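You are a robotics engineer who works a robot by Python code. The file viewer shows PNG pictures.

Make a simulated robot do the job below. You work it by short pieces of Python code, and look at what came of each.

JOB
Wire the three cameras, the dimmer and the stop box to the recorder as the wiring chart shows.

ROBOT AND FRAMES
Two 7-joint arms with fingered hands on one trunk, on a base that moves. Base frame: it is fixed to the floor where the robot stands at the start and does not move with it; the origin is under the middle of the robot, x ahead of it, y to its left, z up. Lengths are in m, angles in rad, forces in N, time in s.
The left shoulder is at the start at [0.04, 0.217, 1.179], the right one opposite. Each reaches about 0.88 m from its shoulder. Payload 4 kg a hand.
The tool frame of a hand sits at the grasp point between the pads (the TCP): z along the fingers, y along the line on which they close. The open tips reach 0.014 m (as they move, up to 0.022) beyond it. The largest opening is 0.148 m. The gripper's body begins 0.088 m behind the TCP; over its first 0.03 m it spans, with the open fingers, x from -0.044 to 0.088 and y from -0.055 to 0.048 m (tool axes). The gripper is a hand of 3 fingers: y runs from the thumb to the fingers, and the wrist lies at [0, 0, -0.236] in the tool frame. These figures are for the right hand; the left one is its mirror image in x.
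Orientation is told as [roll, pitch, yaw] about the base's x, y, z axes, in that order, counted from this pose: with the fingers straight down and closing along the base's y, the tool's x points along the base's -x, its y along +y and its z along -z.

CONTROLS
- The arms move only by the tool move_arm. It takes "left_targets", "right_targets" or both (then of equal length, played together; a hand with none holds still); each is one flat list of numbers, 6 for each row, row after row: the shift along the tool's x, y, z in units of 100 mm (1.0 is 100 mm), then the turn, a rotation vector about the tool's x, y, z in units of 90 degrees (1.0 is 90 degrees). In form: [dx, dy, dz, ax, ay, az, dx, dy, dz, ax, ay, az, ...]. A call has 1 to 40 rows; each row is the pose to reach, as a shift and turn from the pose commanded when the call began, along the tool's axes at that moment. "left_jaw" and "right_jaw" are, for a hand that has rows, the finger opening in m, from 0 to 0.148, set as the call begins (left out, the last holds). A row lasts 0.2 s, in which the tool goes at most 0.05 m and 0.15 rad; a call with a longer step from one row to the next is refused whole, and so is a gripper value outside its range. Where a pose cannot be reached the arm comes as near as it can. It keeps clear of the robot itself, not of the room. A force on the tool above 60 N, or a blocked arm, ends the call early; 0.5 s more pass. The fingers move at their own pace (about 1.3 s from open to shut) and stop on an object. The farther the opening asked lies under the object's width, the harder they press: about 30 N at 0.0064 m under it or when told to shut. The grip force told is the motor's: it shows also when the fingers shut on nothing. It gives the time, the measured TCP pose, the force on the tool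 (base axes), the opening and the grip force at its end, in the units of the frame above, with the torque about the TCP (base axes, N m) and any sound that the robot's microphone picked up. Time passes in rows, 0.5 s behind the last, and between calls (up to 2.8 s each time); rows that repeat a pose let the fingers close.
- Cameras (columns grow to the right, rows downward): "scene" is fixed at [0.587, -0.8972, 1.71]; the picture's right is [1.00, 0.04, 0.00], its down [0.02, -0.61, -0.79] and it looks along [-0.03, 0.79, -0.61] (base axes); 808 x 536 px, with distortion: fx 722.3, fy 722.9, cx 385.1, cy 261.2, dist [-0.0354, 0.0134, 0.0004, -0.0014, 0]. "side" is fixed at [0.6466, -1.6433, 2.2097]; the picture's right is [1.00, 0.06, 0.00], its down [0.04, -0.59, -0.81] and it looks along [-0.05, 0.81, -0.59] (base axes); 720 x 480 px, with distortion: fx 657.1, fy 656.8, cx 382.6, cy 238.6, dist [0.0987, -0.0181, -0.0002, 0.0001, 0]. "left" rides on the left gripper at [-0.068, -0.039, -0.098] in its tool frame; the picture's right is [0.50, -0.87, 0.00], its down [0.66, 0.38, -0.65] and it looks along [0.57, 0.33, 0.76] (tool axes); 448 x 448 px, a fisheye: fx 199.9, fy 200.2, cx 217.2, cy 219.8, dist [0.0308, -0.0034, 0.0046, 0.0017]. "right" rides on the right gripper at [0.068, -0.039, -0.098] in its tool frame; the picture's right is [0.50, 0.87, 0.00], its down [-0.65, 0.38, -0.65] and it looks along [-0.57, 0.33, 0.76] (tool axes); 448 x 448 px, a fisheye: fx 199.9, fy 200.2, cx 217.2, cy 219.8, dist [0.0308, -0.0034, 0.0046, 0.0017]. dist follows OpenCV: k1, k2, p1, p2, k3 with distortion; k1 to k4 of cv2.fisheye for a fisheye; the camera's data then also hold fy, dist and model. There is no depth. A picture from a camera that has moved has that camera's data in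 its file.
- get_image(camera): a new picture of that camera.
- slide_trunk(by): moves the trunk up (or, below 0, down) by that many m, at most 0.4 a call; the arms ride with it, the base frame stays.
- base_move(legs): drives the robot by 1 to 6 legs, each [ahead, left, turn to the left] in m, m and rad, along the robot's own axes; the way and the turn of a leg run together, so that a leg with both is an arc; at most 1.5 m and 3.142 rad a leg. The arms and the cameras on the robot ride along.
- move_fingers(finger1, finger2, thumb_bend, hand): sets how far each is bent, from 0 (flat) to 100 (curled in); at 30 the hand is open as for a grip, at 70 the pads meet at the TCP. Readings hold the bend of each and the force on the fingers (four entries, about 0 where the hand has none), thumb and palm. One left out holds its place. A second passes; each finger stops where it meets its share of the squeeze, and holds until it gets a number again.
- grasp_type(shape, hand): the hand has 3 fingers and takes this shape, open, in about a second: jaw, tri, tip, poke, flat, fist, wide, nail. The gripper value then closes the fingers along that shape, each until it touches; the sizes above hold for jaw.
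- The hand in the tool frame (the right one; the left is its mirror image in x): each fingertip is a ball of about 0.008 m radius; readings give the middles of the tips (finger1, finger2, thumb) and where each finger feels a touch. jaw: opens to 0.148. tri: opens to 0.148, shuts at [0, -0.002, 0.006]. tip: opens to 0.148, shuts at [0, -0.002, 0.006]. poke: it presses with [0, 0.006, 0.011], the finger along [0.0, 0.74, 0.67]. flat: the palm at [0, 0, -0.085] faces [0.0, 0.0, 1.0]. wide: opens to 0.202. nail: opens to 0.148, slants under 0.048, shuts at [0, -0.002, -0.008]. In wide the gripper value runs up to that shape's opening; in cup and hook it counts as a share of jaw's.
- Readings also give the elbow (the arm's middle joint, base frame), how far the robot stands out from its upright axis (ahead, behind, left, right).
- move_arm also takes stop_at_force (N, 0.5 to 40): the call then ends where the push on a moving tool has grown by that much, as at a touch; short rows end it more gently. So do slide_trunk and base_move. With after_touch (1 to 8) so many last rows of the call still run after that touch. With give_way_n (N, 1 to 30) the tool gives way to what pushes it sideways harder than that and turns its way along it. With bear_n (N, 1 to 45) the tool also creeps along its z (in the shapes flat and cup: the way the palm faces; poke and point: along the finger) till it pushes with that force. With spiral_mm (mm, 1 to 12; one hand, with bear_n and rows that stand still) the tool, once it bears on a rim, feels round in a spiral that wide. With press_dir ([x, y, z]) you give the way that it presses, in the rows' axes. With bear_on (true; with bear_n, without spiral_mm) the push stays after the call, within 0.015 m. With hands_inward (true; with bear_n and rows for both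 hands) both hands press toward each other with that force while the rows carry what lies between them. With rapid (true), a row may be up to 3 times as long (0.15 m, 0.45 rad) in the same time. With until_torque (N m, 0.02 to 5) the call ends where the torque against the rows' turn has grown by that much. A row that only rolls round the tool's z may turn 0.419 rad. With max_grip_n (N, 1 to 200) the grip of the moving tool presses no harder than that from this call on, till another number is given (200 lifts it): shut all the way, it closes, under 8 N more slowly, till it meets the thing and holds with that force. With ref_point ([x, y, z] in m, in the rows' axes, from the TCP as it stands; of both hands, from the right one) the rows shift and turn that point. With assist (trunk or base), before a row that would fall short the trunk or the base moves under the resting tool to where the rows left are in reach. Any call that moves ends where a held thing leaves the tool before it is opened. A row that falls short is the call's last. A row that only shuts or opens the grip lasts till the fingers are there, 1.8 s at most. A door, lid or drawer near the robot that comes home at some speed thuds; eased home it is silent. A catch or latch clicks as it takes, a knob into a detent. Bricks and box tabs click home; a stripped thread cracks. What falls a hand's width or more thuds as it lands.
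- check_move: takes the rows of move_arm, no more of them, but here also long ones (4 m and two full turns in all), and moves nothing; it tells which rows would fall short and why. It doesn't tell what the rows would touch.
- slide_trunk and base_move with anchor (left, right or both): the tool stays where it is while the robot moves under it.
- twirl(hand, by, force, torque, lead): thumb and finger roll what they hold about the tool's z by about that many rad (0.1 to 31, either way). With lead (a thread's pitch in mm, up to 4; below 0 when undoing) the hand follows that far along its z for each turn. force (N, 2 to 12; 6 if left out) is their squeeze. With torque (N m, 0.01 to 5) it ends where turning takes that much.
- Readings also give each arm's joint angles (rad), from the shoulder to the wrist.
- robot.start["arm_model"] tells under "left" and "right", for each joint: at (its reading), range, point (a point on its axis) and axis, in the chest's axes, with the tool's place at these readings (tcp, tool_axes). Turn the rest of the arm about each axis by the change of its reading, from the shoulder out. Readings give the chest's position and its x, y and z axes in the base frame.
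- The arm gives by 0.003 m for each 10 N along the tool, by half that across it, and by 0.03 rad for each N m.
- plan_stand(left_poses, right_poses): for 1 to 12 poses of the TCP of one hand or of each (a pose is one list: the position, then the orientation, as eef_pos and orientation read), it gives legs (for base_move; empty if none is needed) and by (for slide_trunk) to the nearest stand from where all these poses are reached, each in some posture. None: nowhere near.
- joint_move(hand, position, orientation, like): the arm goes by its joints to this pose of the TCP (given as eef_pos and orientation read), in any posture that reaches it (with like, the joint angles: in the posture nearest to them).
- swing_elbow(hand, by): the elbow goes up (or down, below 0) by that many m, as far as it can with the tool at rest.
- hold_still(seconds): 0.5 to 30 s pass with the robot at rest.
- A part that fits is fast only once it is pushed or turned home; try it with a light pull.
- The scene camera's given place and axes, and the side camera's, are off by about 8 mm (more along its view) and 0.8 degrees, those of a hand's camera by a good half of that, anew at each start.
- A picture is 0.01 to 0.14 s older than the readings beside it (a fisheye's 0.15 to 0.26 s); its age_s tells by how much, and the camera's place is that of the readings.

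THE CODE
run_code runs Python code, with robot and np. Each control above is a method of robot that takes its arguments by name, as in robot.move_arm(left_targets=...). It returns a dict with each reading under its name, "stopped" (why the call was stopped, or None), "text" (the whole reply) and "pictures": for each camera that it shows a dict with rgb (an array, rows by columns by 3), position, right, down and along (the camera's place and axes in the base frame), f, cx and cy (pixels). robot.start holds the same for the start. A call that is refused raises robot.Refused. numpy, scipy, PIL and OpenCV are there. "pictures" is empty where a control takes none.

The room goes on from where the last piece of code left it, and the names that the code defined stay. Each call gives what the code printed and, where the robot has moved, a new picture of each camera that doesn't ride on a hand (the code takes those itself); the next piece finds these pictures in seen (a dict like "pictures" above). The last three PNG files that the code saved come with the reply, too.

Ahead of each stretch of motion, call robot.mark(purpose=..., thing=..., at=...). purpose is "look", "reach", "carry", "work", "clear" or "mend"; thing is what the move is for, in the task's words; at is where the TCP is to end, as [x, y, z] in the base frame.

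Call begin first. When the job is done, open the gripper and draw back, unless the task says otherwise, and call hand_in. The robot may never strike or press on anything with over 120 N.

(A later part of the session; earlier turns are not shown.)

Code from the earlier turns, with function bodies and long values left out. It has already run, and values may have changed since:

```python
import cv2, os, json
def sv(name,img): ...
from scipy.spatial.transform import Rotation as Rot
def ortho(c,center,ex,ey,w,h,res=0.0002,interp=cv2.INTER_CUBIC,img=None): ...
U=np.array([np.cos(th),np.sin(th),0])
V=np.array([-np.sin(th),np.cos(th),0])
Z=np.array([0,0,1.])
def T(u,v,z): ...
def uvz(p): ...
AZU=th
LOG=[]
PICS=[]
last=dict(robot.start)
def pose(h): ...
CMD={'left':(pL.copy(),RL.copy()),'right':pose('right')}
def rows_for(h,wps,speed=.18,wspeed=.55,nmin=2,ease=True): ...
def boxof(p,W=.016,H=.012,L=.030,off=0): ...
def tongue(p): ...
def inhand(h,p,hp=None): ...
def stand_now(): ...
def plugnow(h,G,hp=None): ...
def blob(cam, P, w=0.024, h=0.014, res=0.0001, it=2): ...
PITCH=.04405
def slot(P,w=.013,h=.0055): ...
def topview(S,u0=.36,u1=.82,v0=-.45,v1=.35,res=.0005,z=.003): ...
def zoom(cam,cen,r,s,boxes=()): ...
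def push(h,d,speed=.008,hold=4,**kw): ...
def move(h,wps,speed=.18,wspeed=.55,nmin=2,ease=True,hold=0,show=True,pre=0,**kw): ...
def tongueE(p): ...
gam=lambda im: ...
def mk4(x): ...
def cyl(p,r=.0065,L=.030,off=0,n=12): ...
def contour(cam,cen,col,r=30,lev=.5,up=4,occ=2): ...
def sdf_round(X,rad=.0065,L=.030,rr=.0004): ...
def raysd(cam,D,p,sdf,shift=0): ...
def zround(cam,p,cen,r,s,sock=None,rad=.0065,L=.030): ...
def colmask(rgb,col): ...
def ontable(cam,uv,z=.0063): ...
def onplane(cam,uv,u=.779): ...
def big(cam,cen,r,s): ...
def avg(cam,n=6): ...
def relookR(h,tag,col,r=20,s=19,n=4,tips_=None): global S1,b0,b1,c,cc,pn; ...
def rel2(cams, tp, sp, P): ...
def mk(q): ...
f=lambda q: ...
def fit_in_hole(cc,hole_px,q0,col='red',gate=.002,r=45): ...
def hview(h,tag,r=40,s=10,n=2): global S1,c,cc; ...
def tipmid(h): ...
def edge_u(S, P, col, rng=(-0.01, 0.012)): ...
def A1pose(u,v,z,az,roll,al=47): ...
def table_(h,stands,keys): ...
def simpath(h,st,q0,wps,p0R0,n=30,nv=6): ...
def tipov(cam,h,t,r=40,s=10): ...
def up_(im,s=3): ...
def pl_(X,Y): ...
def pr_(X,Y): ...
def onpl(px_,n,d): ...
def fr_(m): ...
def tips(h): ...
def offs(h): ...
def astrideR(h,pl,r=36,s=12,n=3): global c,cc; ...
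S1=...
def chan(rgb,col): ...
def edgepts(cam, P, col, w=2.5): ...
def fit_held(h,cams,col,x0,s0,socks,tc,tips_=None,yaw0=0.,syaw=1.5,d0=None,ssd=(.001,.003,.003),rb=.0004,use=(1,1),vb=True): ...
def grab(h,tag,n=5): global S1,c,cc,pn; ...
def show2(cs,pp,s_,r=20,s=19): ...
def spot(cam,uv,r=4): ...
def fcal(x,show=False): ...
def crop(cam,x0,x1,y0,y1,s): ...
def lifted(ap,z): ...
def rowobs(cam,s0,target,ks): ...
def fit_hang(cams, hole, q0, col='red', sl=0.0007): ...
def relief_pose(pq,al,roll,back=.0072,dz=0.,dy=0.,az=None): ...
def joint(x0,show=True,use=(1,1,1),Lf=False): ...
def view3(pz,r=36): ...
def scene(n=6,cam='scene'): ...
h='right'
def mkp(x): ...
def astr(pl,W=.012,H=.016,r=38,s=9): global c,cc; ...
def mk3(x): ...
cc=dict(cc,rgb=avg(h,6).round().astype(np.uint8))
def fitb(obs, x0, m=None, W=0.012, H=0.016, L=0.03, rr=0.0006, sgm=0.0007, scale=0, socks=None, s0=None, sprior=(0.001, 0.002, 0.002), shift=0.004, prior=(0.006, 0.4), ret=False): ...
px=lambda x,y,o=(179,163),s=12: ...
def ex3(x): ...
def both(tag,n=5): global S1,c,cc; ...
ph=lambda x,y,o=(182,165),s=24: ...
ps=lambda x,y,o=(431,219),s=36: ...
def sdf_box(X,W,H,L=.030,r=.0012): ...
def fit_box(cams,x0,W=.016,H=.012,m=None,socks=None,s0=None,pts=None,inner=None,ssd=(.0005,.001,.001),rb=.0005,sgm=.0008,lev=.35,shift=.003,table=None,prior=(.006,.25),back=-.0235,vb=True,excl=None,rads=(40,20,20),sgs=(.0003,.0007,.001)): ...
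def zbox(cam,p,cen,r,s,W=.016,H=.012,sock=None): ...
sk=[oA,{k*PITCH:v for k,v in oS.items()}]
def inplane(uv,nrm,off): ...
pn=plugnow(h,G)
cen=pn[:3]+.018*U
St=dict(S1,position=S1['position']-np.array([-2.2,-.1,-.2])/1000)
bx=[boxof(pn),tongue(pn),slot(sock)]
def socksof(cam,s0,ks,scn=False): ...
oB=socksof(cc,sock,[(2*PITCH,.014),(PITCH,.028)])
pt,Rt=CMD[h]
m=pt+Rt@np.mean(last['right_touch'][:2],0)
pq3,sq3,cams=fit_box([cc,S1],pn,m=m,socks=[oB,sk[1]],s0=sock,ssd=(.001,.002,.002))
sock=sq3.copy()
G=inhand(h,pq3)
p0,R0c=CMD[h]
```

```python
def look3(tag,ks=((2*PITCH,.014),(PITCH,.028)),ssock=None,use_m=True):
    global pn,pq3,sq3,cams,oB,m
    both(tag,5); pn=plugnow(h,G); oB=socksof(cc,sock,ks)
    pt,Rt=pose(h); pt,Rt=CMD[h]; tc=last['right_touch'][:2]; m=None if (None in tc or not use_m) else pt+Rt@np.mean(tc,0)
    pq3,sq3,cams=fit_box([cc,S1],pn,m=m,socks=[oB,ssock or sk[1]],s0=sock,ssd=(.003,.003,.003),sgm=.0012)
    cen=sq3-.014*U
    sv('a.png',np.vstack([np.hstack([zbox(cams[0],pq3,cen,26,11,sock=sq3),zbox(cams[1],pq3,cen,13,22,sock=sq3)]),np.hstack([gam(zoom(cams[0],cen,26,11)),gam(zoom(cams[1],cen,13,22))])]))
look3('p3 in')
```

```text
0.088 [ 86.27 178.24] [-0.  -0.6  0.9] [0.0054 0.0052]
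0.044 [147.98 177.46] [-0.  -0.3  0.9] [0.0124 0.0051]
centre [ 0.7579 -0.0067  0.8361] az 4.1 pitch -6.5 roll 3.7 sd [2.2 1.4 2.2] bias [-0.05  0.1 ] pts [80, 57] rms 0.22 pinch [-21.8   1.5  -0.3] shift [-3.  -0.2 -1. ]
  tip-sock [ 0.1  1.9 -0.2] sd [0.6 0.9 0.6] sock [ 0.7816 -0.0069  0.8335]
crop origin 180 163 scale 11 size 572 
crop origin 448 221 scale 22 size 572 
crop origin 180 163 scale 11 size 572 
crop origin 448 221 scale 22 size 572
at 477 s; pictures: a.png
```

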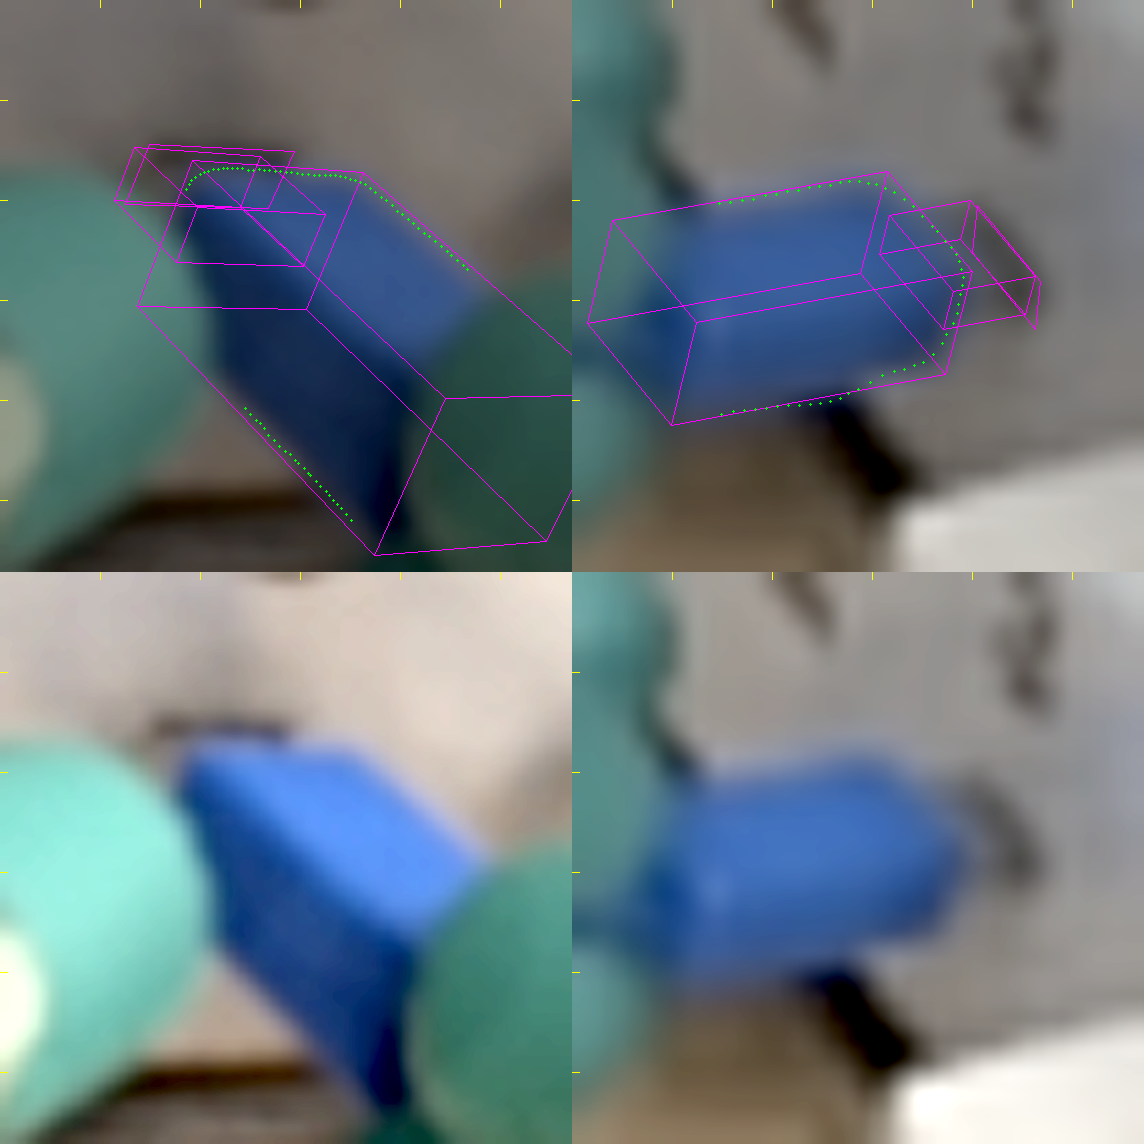

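```python
cc=dict(cc,rgb=avg(h,16).astype(np.float32)); S1=dict(S1,rgb=avg('scene',16).astype(np.float32))
c0=dict(cams[0],rgb=cc['rgb']); c1=dict(cams[1],rgb=S1['rgb'])
def rect(cam,P,w=.030,hh=.020,res=.00005,ch=0):
    g=ortho(cam,P,-V,-Z,w,hh,res,img=cam['rgb'][...,ch].astype(np.float32)); return g
def mark_(g,w=.0124,hh=.0051,res=.00005):
    im=cv2.cvtColor(np.clip((g-g.min())/(np.percentile(g,98)-g.min())*255,0,255).astype(np.uint8),cv2.COLOR_GRAY2RGB); H_,W_=g.shape
    cv2.rectangle(im,(int(W_/2-w/2/res),int(H_/2-hh/2/res)),(int(W_/2+w/2/res),int(H_/2+hh/2/res)),(255,0,255),1); return im
g0=rect(c0,sq3); g1=rect(c1,sq3); g2=rect(c0,sq3+PITCH*V); g3=rect(c1,sq3+PITCH*V)
sv('a.png',np.vstack([np.hstack([mark_(g0),mark_(g1)]),np.hstack([mark_(g2),mark_(g3)])]))
print('hand view dir',uvz((sq3-c0['position'])/np.linalg.norm(sq3-c0['position'])).round(2),'scene',uvz((sq3-c1['position'])/np.linalg.norm(sq3-c1['position'])).round(2))
for g in(g0,g2): print(g[100:260:10,250:350].mean(1).round(0))
```

```text
hand view dir [ 0.69 -0.54 -0.47] scene [ 0.41  0.7  -0.58]
[76. 73. 70. 64. 57. 51. 48. 48. 51. 53. 52. 48. 44. 40. 37. 35.]
[105. 104. 101.  94.  81.  67.  51.  42.  36.  36.  35.  35.  37.  44.  53.  67.]
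at 477 s; pictures: a.png
```

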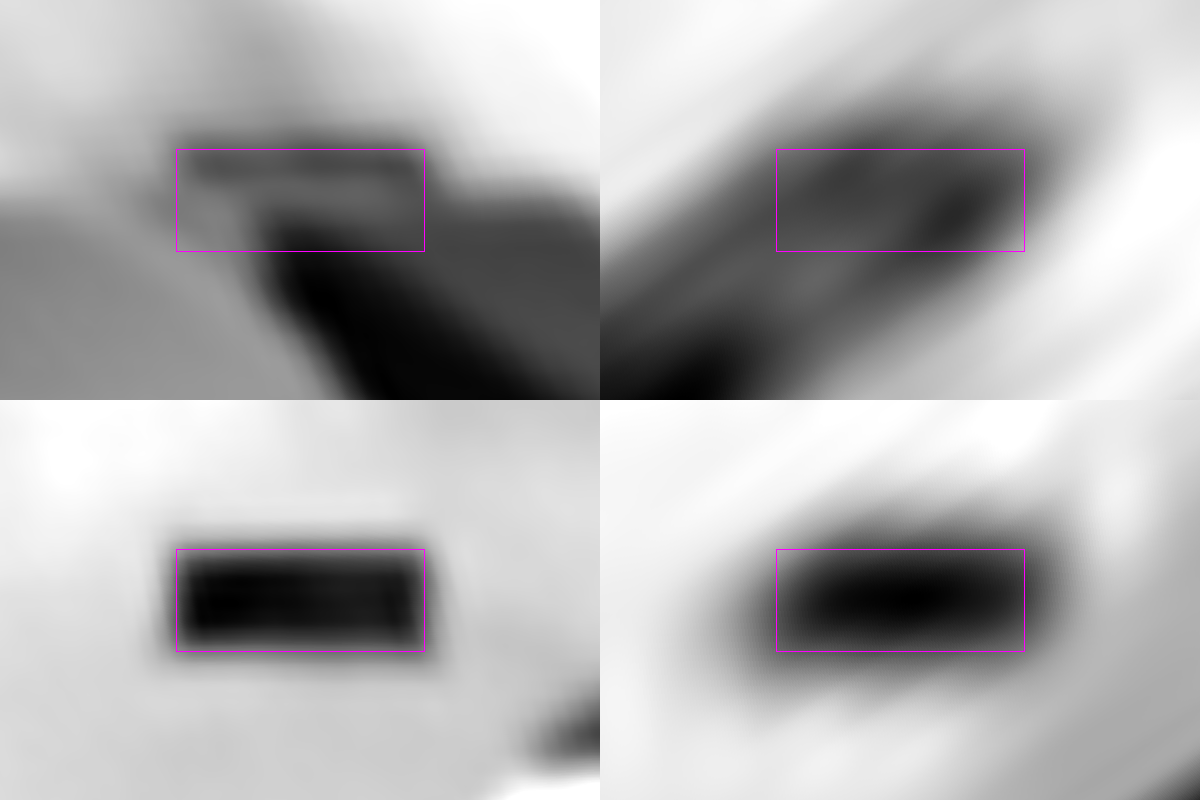

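```python
idx=[i for i,c_ in enumerate(PICS) if c_.get('tag') in('row6','pre','v') and c_['hand']=='left']
i6=[i for i,c_ in enumerate(PICS) if c_.get('tag')=='row6']; print(i6,list(PICS[i6[0]].keys()))
sel=list(range(i6[-2]-1,i6[-1]+5))+list(range(i6[0]-22,i6[0]-13))
ims=[]
for i in sel:
    c_=PICS[i]; im=gam(cv2.resize(c_['rgb'][150:215,205:280],None,fx=4,fy=4,interpolation=cv2.INTER_CUBIC)).copy()
    cv2.putText(im,'%d %s %.1f'%(i,c_['tag'],1e3*uvz(c_['cmd'][0])[0] if 'cmd' in c_ else 0),(3,15),0,.5,(255,0,255),1); ims.append(im)
while len(ims)%4: ims.append(ims[0]*0)
sv('a.png',np.vstack([np.hstack(ims[i:i+4]) for i in range(0,len(ims),4)]))
```

```text
[75, 76, 78, 79] ['position', 'right', 'down', 'along', 'f', 'cx', 'cy', 'fy', 'dist', 'model', 'age_s', 'rgb', 'tag', 'hand', 'tcp', 'R', 'tips', 'cmd']
at 477 s; pictures: a.png
```

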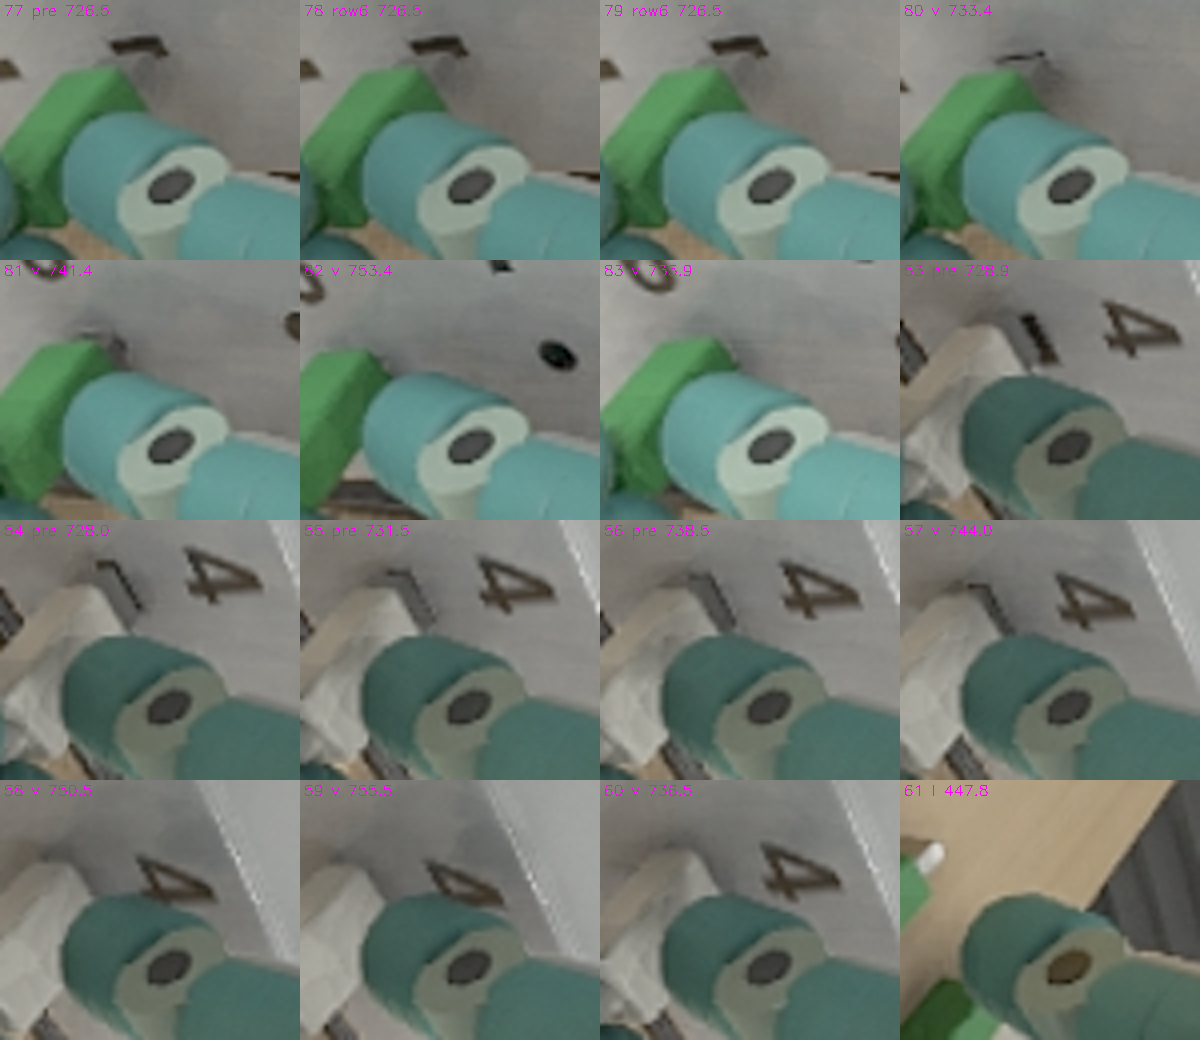

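```python
r=push(h,[3.0,.8,-3.0],speed=.005); offs(h); tipmid(h)
```

```text
t 478.7 right uvz [0.733  0.0081 0.8367] F [-8. -2. -2.] w 0.0145 gf 8.5 q [ 0.9   0.42 -1.6   1.35  0.13 -2.02 -1.94]
  rows 9 err mm [-1.5  0.8  0.4] rot [-0.002  0.002 -0.   ]
bend [70.0, 67.0, 62.0] rho [0.0076 0.0126 0.0235] z [0.0062 0.0075 0.0064] ff [7.3, 8.6, 0.0, 0.0, 0.1, 0.0] sep 15.2 touch [[0.0016, 0.0078, 0.0116], [-0.0074, 0.0069, 0.0132], None]
torque [ 0.016  0.037 -0.14 ] [[0.0049, 0.0058, 0.0062], [-0.0101, 0.0076, 0.0075], [0.0004, -0.0235, 0.0064]]
tips [[4.9, 5.8, 6.2], [-10.1, 7.6, 7.5]] touch-centre [-0.3  0.7  5.5] below axis 4.3 F [-8. -2. -2.]
tipmid [ 0.7356 -0.0009  0.8333] rel sock [-45.3   5.4   0.2] meanF [-8.1 -1.3 -0.8]
at 479 s; pictures: scene, side
```

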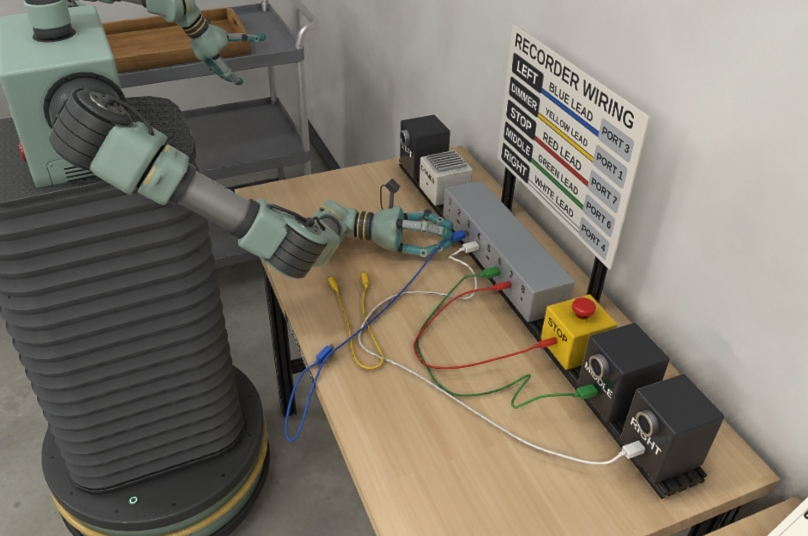

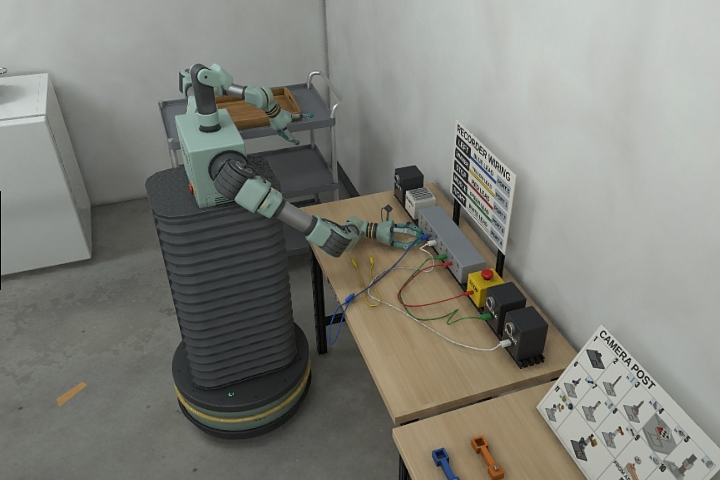

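```python
sock=sq3.copy(); G=inhand(h,pq3,hp=(CMD[h][0]-T(.001,0,-.0015),CMD[h][1])); look3('p3 in2',use_m=False)
```

```text
0.088 [ 85.5  174.36] [-0.   1.4  2. ] [0.0054 0.0051]
0.044 [148.57 173.84] [0.  2.2 2.1] [0.0124 0.0049]
centre [ 0.7601 -0.0062  0.8333] az 8.3 pitch 1.5 roll 5.3 sd [2.3 1.6 2.4] bias [0.06 0.11] pts [88, 58] rms 0.22 pinch None shift [-4.2 -1.1 -2.5]
  tip-sock [ 0.2  2.7 -0.3] sd [0.6 0.9 0.7] sock [ 0.7836 -0.0055  0.8342]
crop origin 182 160 scale 11 size 572 
crop origin 448 221 scale 22 size 572 
crop origin 182 160 scale 11 size 572 
crop origin 448 221 scale 22 size 572
at 479 s; pictures: a.png
```

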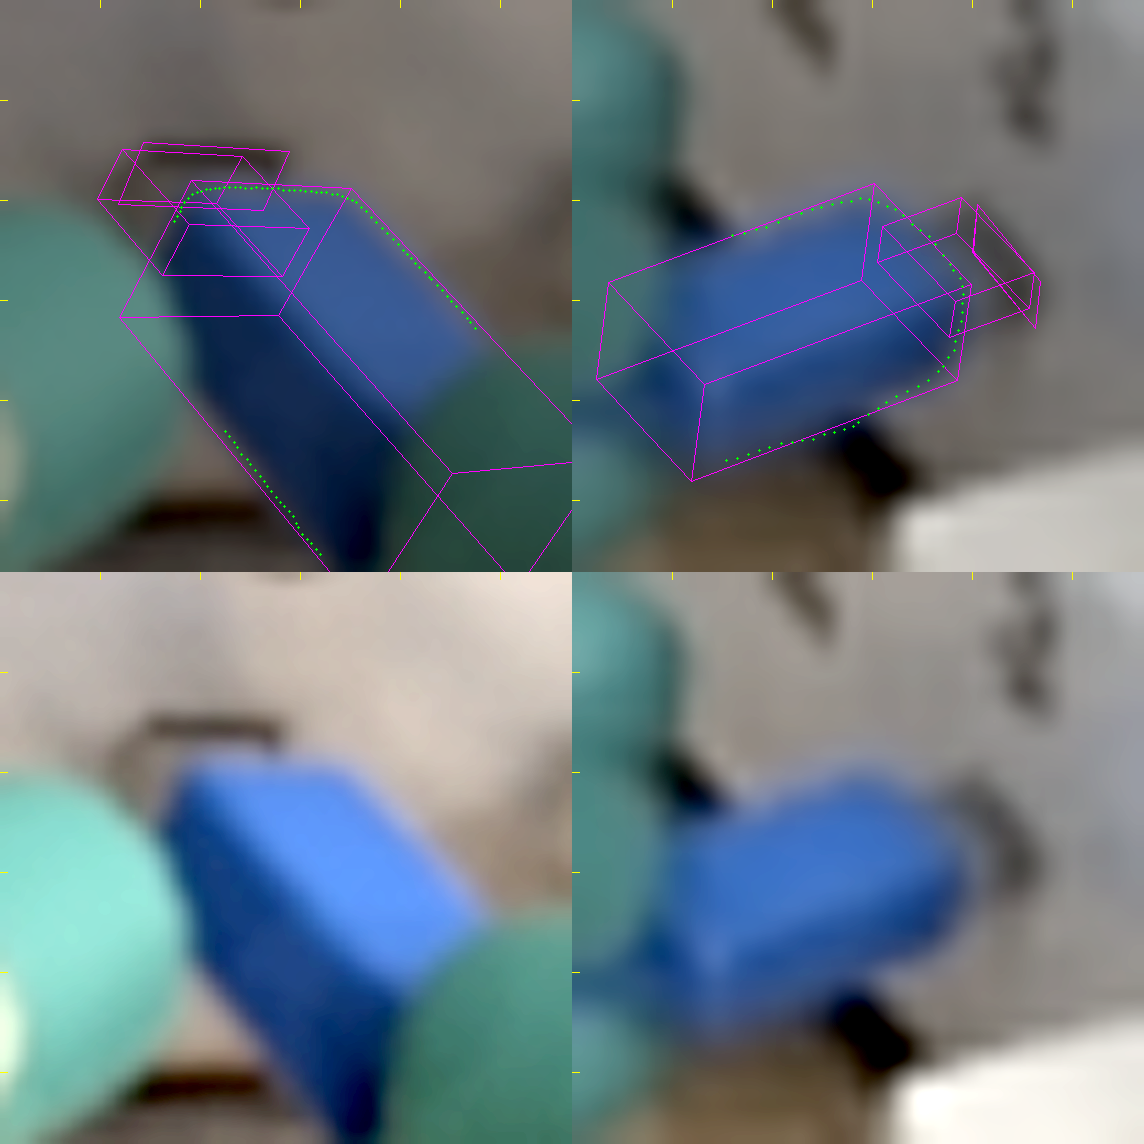

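```python
p0,R0c=CMD[h]; tipP=sq3+T(0,.002,0)
Q=Rot.from_rotvec(Z*np.radians(-3)).as_matrix()
p1=p0+T(-.0055,-.0005,0); p2=tipP+Q@(p0-tipP)+T(-.0062,-.0022,.0003)
robot.mark(purpose='mend',thing='blue lead plug into port 3',at=[float(a) for a in p2])
r=move(h,[(p0+T(-.004,-.0005,0),R0c),(p2,Q@R0c)],speed=.008,wspeed=.1,ease=False,hold=3); tips(h); offs(h); tipmid(h)
```

```text
t 480.6 right uvz [0.7291 0.0085 0.8372] F [-0.6 -0.5 -0.5] w 0.0129 gf 4.4 q [ 0.88  0.39 -1.55  1.33  0.15 -2.08 -1.94]
  rows 9 err mm [0.1 0.9 0.6] rot [-0.004  0.004 -0.003]
bend [71.0, 68.0, 62.0] rho [0.0054 0.0116 0.0235] z [0.0048 0.0074 0.0064] ff [4.0, 3.7, 0.1, 0.1, 0.0, 0.0] sep 14.4 touch [[0.0005, 0.007, 0.0127], [-0.0072, 0.0054, 0.0147], None]
tips [[2.9, 4.6, 4.8], [-11.2, 2.9, 7.4]] touch-centre [0.8 2.5 7.6] below axis 7.0 F [-0.6 -0.5 -0.5]
tipmid [0.7323 0.0024 0.8326] rel sock [-49.3   9.3  -0.9] meanF [-0.8  0.1 -0.3]
at 481 s; pictures: scene, side
```

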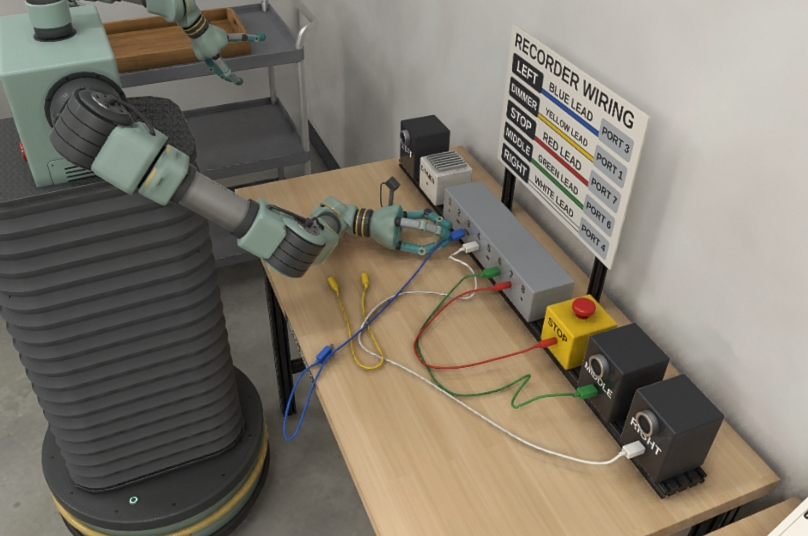

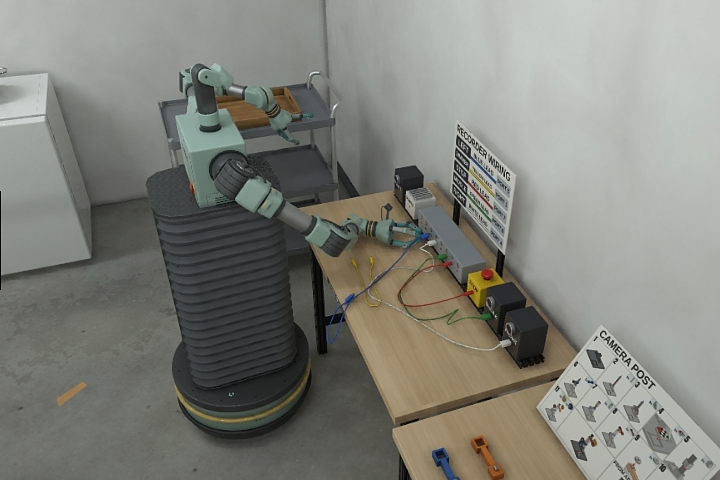

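```python
sock=T(.7810,-.0064,.8334); G=inhand(h,pq3,hp=(p0-T(.002,0,0),R0c)); look3('p3 re',use_m=False)
```

```text
0.088 [ 84.27 177.07] [-0.  -0.6 -0.3] [0.0055 0.0052]
0.044 [146.76 174.48] [-0.  -0.6 -0.2] [0.0125 0.0053]
centre [ 0.7567 -0.0049  0.8336] az 5.7 pitch 6.1 roll 18.7 sd [2.1 1.4 2.2] bias [-0.02  0.14] pts [88, 59] rms 0.20 pinch None shift [-2.3  0.  -0.6]
  tip-sock [-0.3  4.4  2.9] sd [0.5 0.9 0.6] sock [ 0.7807 -0.0069  0.8333]
crop origin 179 159 scale 11 size 572 
crop origin 448 221 scale 22 size 572 
crop origin 179 159 scale 11 size 572 
crop origin 448 221 scale 22 size 572
at 481 s; pictures: a.png
```

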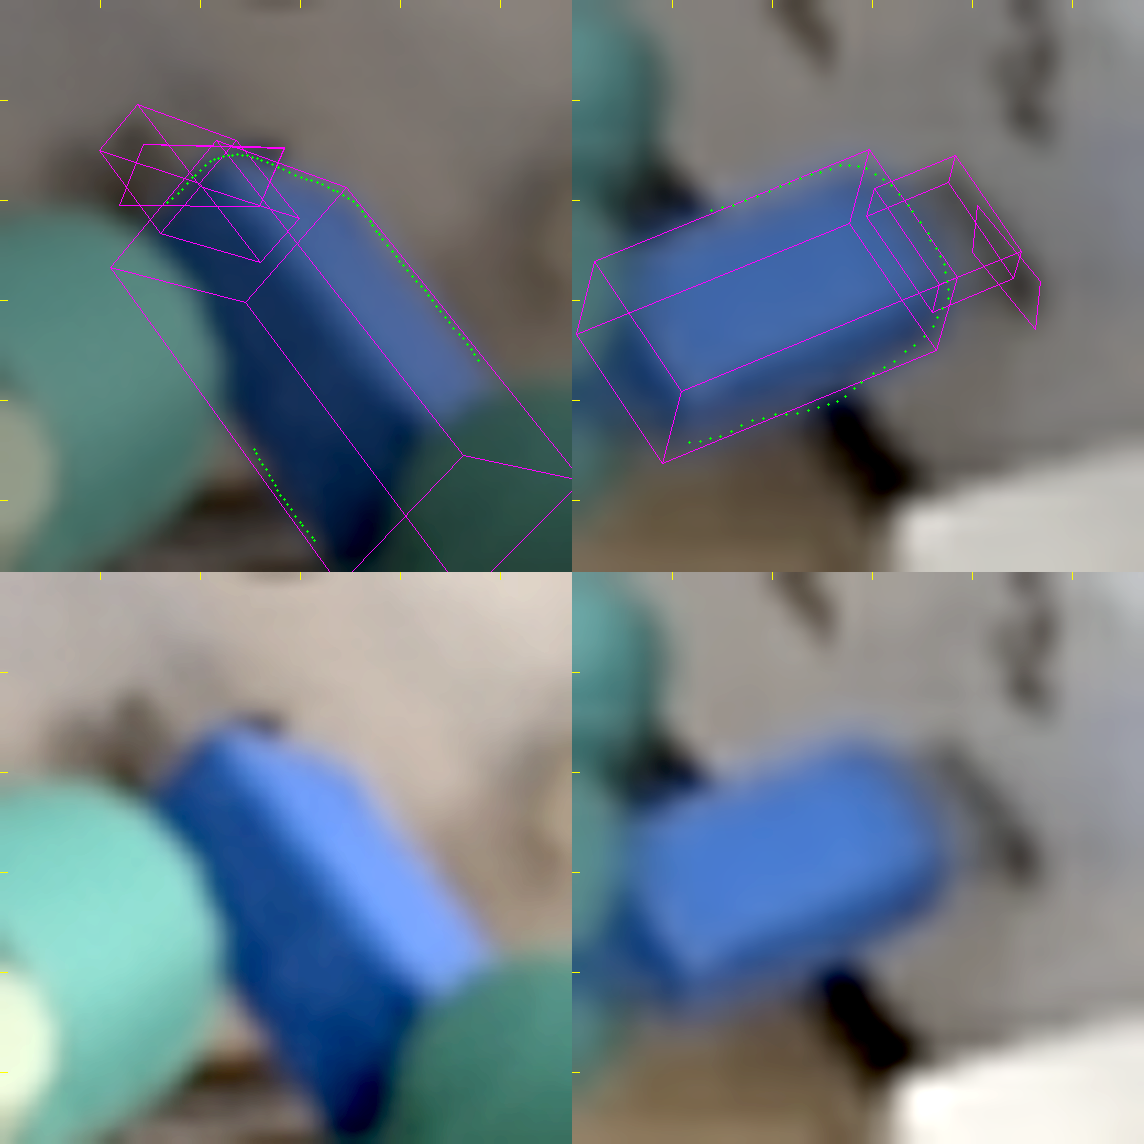

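```python
S1=dict(S1,rgb=avg('scene',12).round().astype(np.uint8)); S2=scene(12,'side'); cc=dict(cc,rgb=avg(h,8).round().astype(np.uint8))
cen=sq3-.045*U
sv('a.png',gam(zoom(dict(cams[1],rgb=S1['rgb']),cen,24,24)))
sv('b.png',gam(zoom(cc,cen,50,11)))
sv('c.png',gam(zoom(S2,cen,16,30)))
print(LOG[-1]['text'] if 'text' in LOG[-1] else LOG[-1])
```

```text
crop origin 423 213 scale 24 size 1152 
crop origin 177 161 scale 11 size 1100 
crop origin 408 219 scale 30 size 960 
clock: 480.6
left_eef_pos: [0.1448, 0.8323, 0.9391]
left_orientation: [-0.529, 0.144, 2.286]
left_contact_force: [0.2, -0.2, -0.2]
left_mean force: [0.08, -0.08, 0.16]
left_torque: [0.0, 0.01, 0.01]
left_grip_width: 0.1153
left_gripper_force: 0.1
left_shape: fingers
left_bend: [62.0, 62.0, 17.0]
left_finger forces: [0.0, 0.0, 0.0, 0.1, 0.1, 0.0]
left_fingertips: [[-0.0202, 0.0122, 0.0064], [0.0205, 0.0106, 0.0055], [0.0, -0.1144, -0.0155]]
left_joint angles: [1.091, 1.632, -1.25, 2.264, 1.429, -1.196, -1.735]
left_elbow: [-0.2432, 0.7981, 1.1828]
right_eef_pos: [0.6649, 0.2992, 0.8372]
right_orientation: [-1.58, 1.444, 1.371]
right_contact_force: [-0.4, -0.7, -0.5]
right_mean force: [-0.73, -0.23, -0.33]
right_torque: [-0.02, 0.04, -0.01]
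right_grip_width: 0.0129
right_gripper_force: 4.4
right_shape: fingers
right_bend: [71.0, 68.0, 62.0]
right_finger forces: [4.0, 3.7, 0.1, 0.1, 0.0, 0.0]
right_fingertips: [[0.0029, 0.0046, 0.0048], [-0.0112, 0.0029, 0.0074], [0.0004, -0.0235, 0.0064]]
right_touch: [[0.0005, 0.007, 0.0127], [-0.0072, 0.0054, 0.0147], -]
right_joint angles: [0.876, 0.387, -1.55, 1.332, 0.152, -2.079, -1.937]
right_elbow: [0.3901, 0.0918, 0.9552]
right joints allow a turn about the tool's z of: [5.76, -1.745]
trunk travel left (down, up): [-0.349, 0.157]
robot x, y, heading: [-0.035, 0.251, 0.454]
stands out: [0.678, 0.276, 0.653, 0.393]
chest position: [-0.0291, 0.2532, 1.1768]
chest axes: [[0.8994, 0.4372, -0.0034], [-0.4372, 0.8994, -0.0014], [0.0024, 0.0027, 1.0]]
at 481 s; pictures: a.png, b.png, c.png
```

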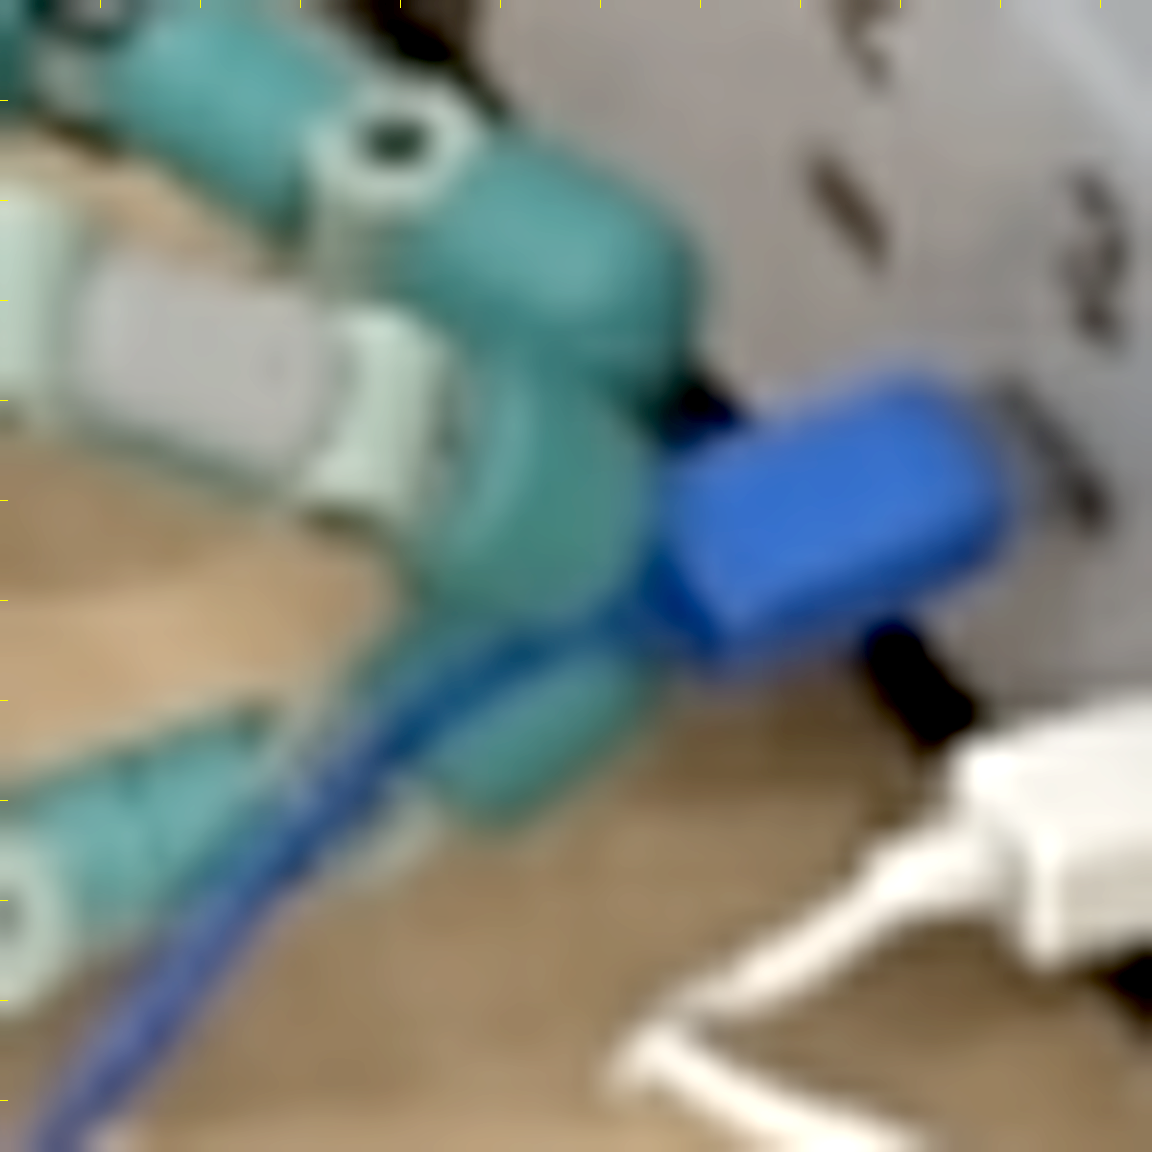

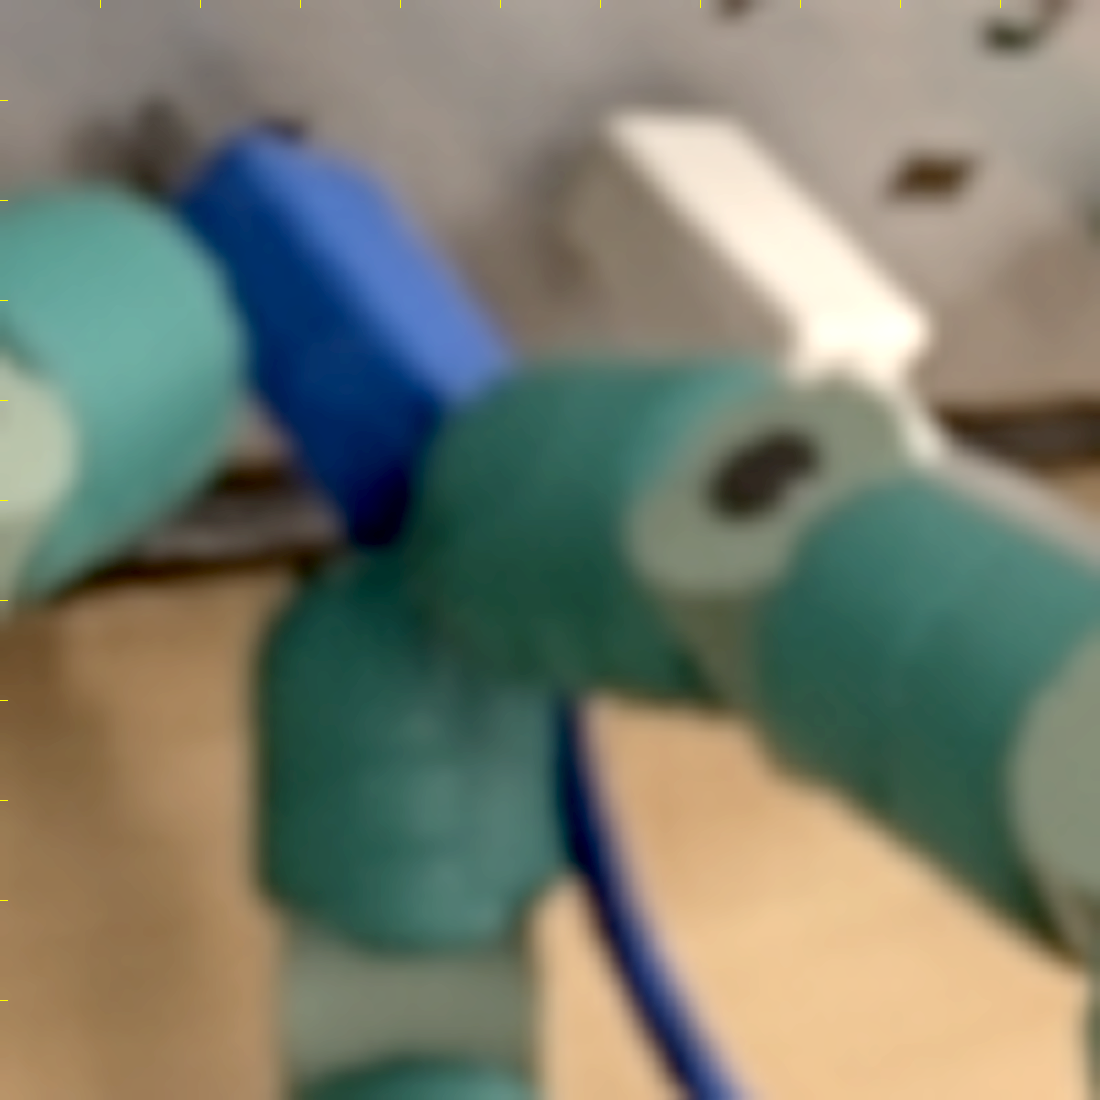

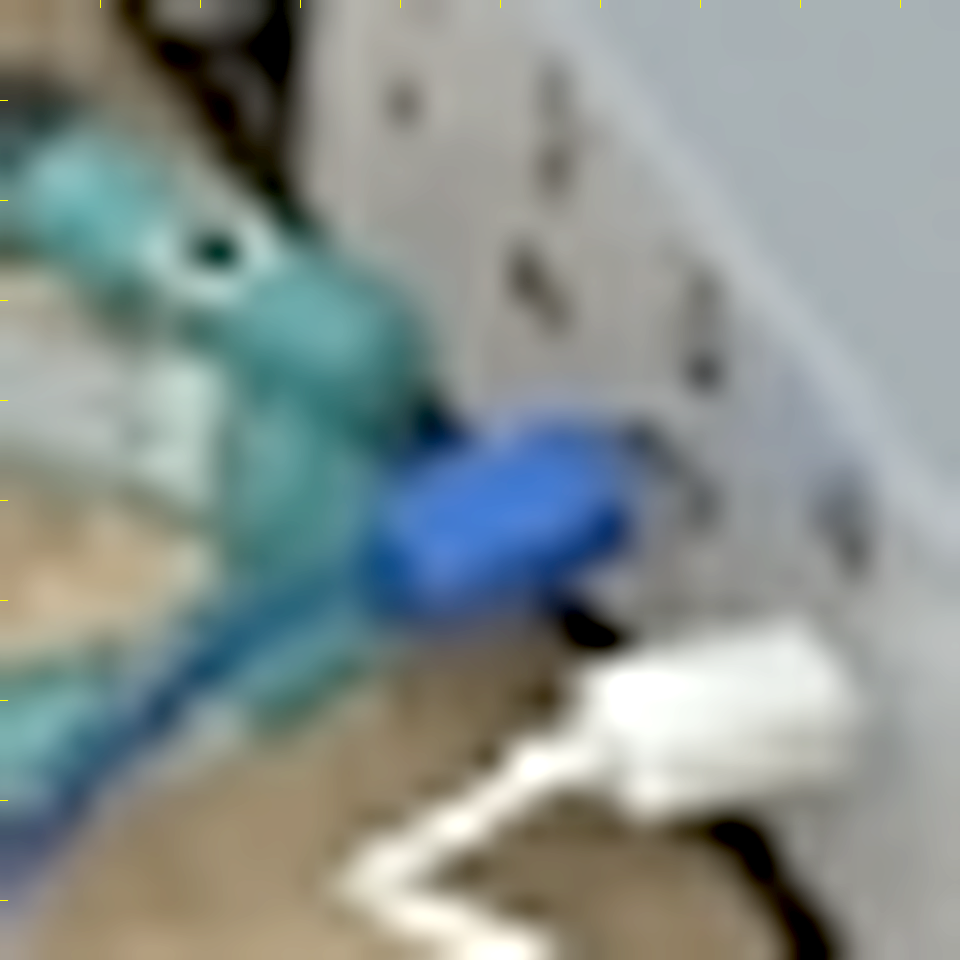

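```python
st=stand_now(); q0=np.array(last['right_joint angles']); p0,R0c=CMD[h]
G=inhand(h,pq3)
Rg=G[1]; print('plug axis in tool',Rg[:,0].round(2),'alpha %.0f'%np.degrees(np.arctan2(Rg[2,0],-Rg[1,0])),'yaw %.0f'%np.degrees(np.arcsin(-Rg[0,0])))
w=[(p0+T(-.012,.002,0),R0c),A1pose(.705,.022,.826,12,-52,52),A1pose(.690,.045,.803,25,-12,48)]
simpath(h,st,q0,w,CMD[h])
X=rows_for(h,w,speed=.06,wspeed=.45); P=p0+X[:,:3]@R0c.T/10; Rr=R0c@Rot.from_rotvec(X[:,3:]*np.pi/2).as_matrix()
Kf=np.array([[-.044,.024,-.038],[-.030,.016,-.004],[.044,.024,-.038],[.030,.016,-.004],[0,.012,.012]])
for i in range(0,len(X),2):
    pn=plugnow(h,G,(P[i],Rr[i])); print(i,uvz(P[i]).round(3),np.degrees(pn[3:]-[AZU,0,0]).round(0),'finger min z %.3f'%(P[i]+Kf@Rr[i].T)[:,2].min(),'plug min z %.3f'%boxof(pn)[:,2].min(),'wrist',uvz(P[i]-.236*Rr[i][:,2]).round(3))
```

```text
plug axis in tool [ 0.02 -0.65  0.76] alpha 50 yaw -1
  end [ 0.97  0.84 -1.4   1.82  0.62 -1.02 -2.01] sign [-1 -1 -1 -1 -1 -1] step 0.03 min|q6| [1.02 1.17 0.96 1.08 1.11 0.94] margin [0.65 0.64 0.65 0.65 0.65 0.65] err 0.0000 T 2.5
0 [0.721 0.009 0.837] [ 6.  6. 19.] finger min z 0.790 plug min z 0.824 wrist [0.526 0.142 0.835]
2 [0.712 0.013 0.836] [ 6.  6. 21.] finger min z 0.790 plug min z 0.823 wrist [0.516 0.144 0.841]
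4 [0.707 0.019 0.835] [ 8.  4. 31.] finger min z 0.792 plug min z 0.818 wrist [0.505 0.136 0.869]
6 [0.704 0.025 0.832] [12.  3. 46.] finger min z 0.797 plug min z 0.811 wrist [0.498 0.111 0.908]
8 [0.7   0.031 0.828] [15.  1. 58.] finger min z 0.800 plug min z 0.804 wrist [0.496 0.086 0.934]
10 [0.695 0.037 0.823] [18.  0. 70.] finger min z 0.799 plug min z 0.798 wrist [0.499 0.059 0.952]
12 [0.692 0.041 0.817] [21. -1. 80.] finger min z 0.797 plug min z 0.792 wrist [0.505 0.032 0.961]
14 [0.689 0.045 0.812] [23. -1. 88.] finger min z 0.796 plug min z 0.787 wrist [0.513 0.01  0.964]
at 481 s; pictures: none, as the robot has not moved
```

```python
robot.mark(purpose='mend',thing='blue lead plug, new grip',at=[float(a) for a in w[-1][0]])
r=move(h,w,speed=.06,wspeed=.45,hold=2); tips(h); offs(h)
```

```text
t 484.6 right uvz [0.6881 0.0469 0.8116] F [-0.4  0.2 -0.6] w 0.0129 gf 3.5 q [ 0.96  0.84 -1.4   1.82  0.61 -1.02 -2.02]
  rows 18 err mm [-0.5  0.8  1.3] rot [-0.004 -0.     0.002]
bend [71.0, 68.0, 62.0] rho [0.006  0.0116 0.0235] z [0.0056 0.0074 0.0064] ff [4.0, 3.6, 0.1, 0.0, 0.0, 0.0] sep 13.9 touch [[-0.0011, 0.0076, 0.0122], [-0.0073, 0.0049, 0.0139], None]
tips [[2.3, 5.5, 5.6], [-11.2, 2.9, 7.4]] touch-centre [0.3 2.1 6.5] below axis 6.0 F [-0.4  0.2 -0.6]
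at 485 s; pictures: scene, side
```

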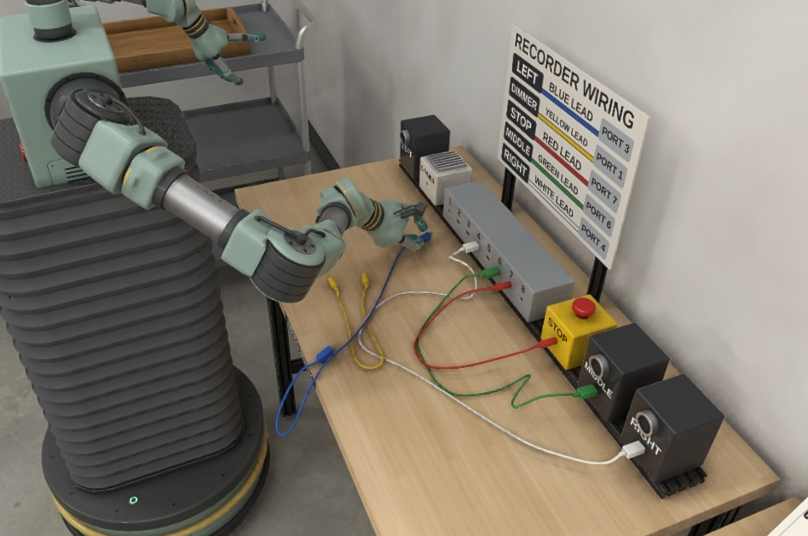

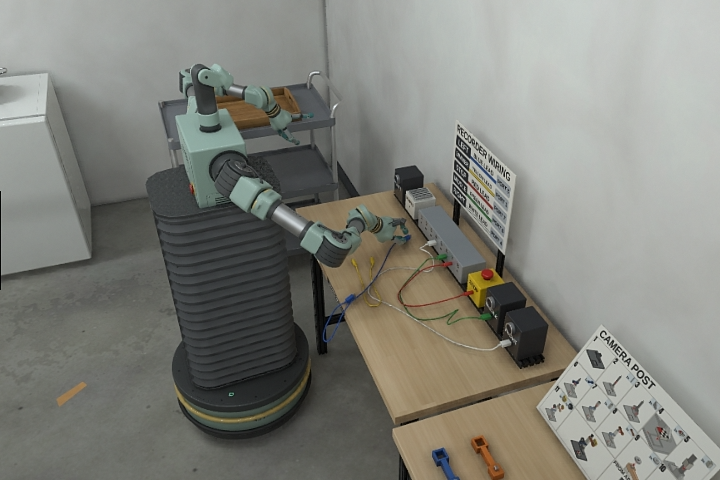

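```python
both('down',5); pn=plugnow(h,G); cen=pn[:3]
sv('a.png',np.hstack([gam(zoom(cc,cen,38,9,[boxof(pn)])),cv2.resize(cc['rgb'],(684,684),interpolation=cv2.INTER_CUBIC)]))
sv('b.png',topview(S1,.34,.86,-.32,.32,res=.0006))
```

```text
crop origin 172 154 scale 9 size 684
at 485 s; pictures: a.png, b.png
```

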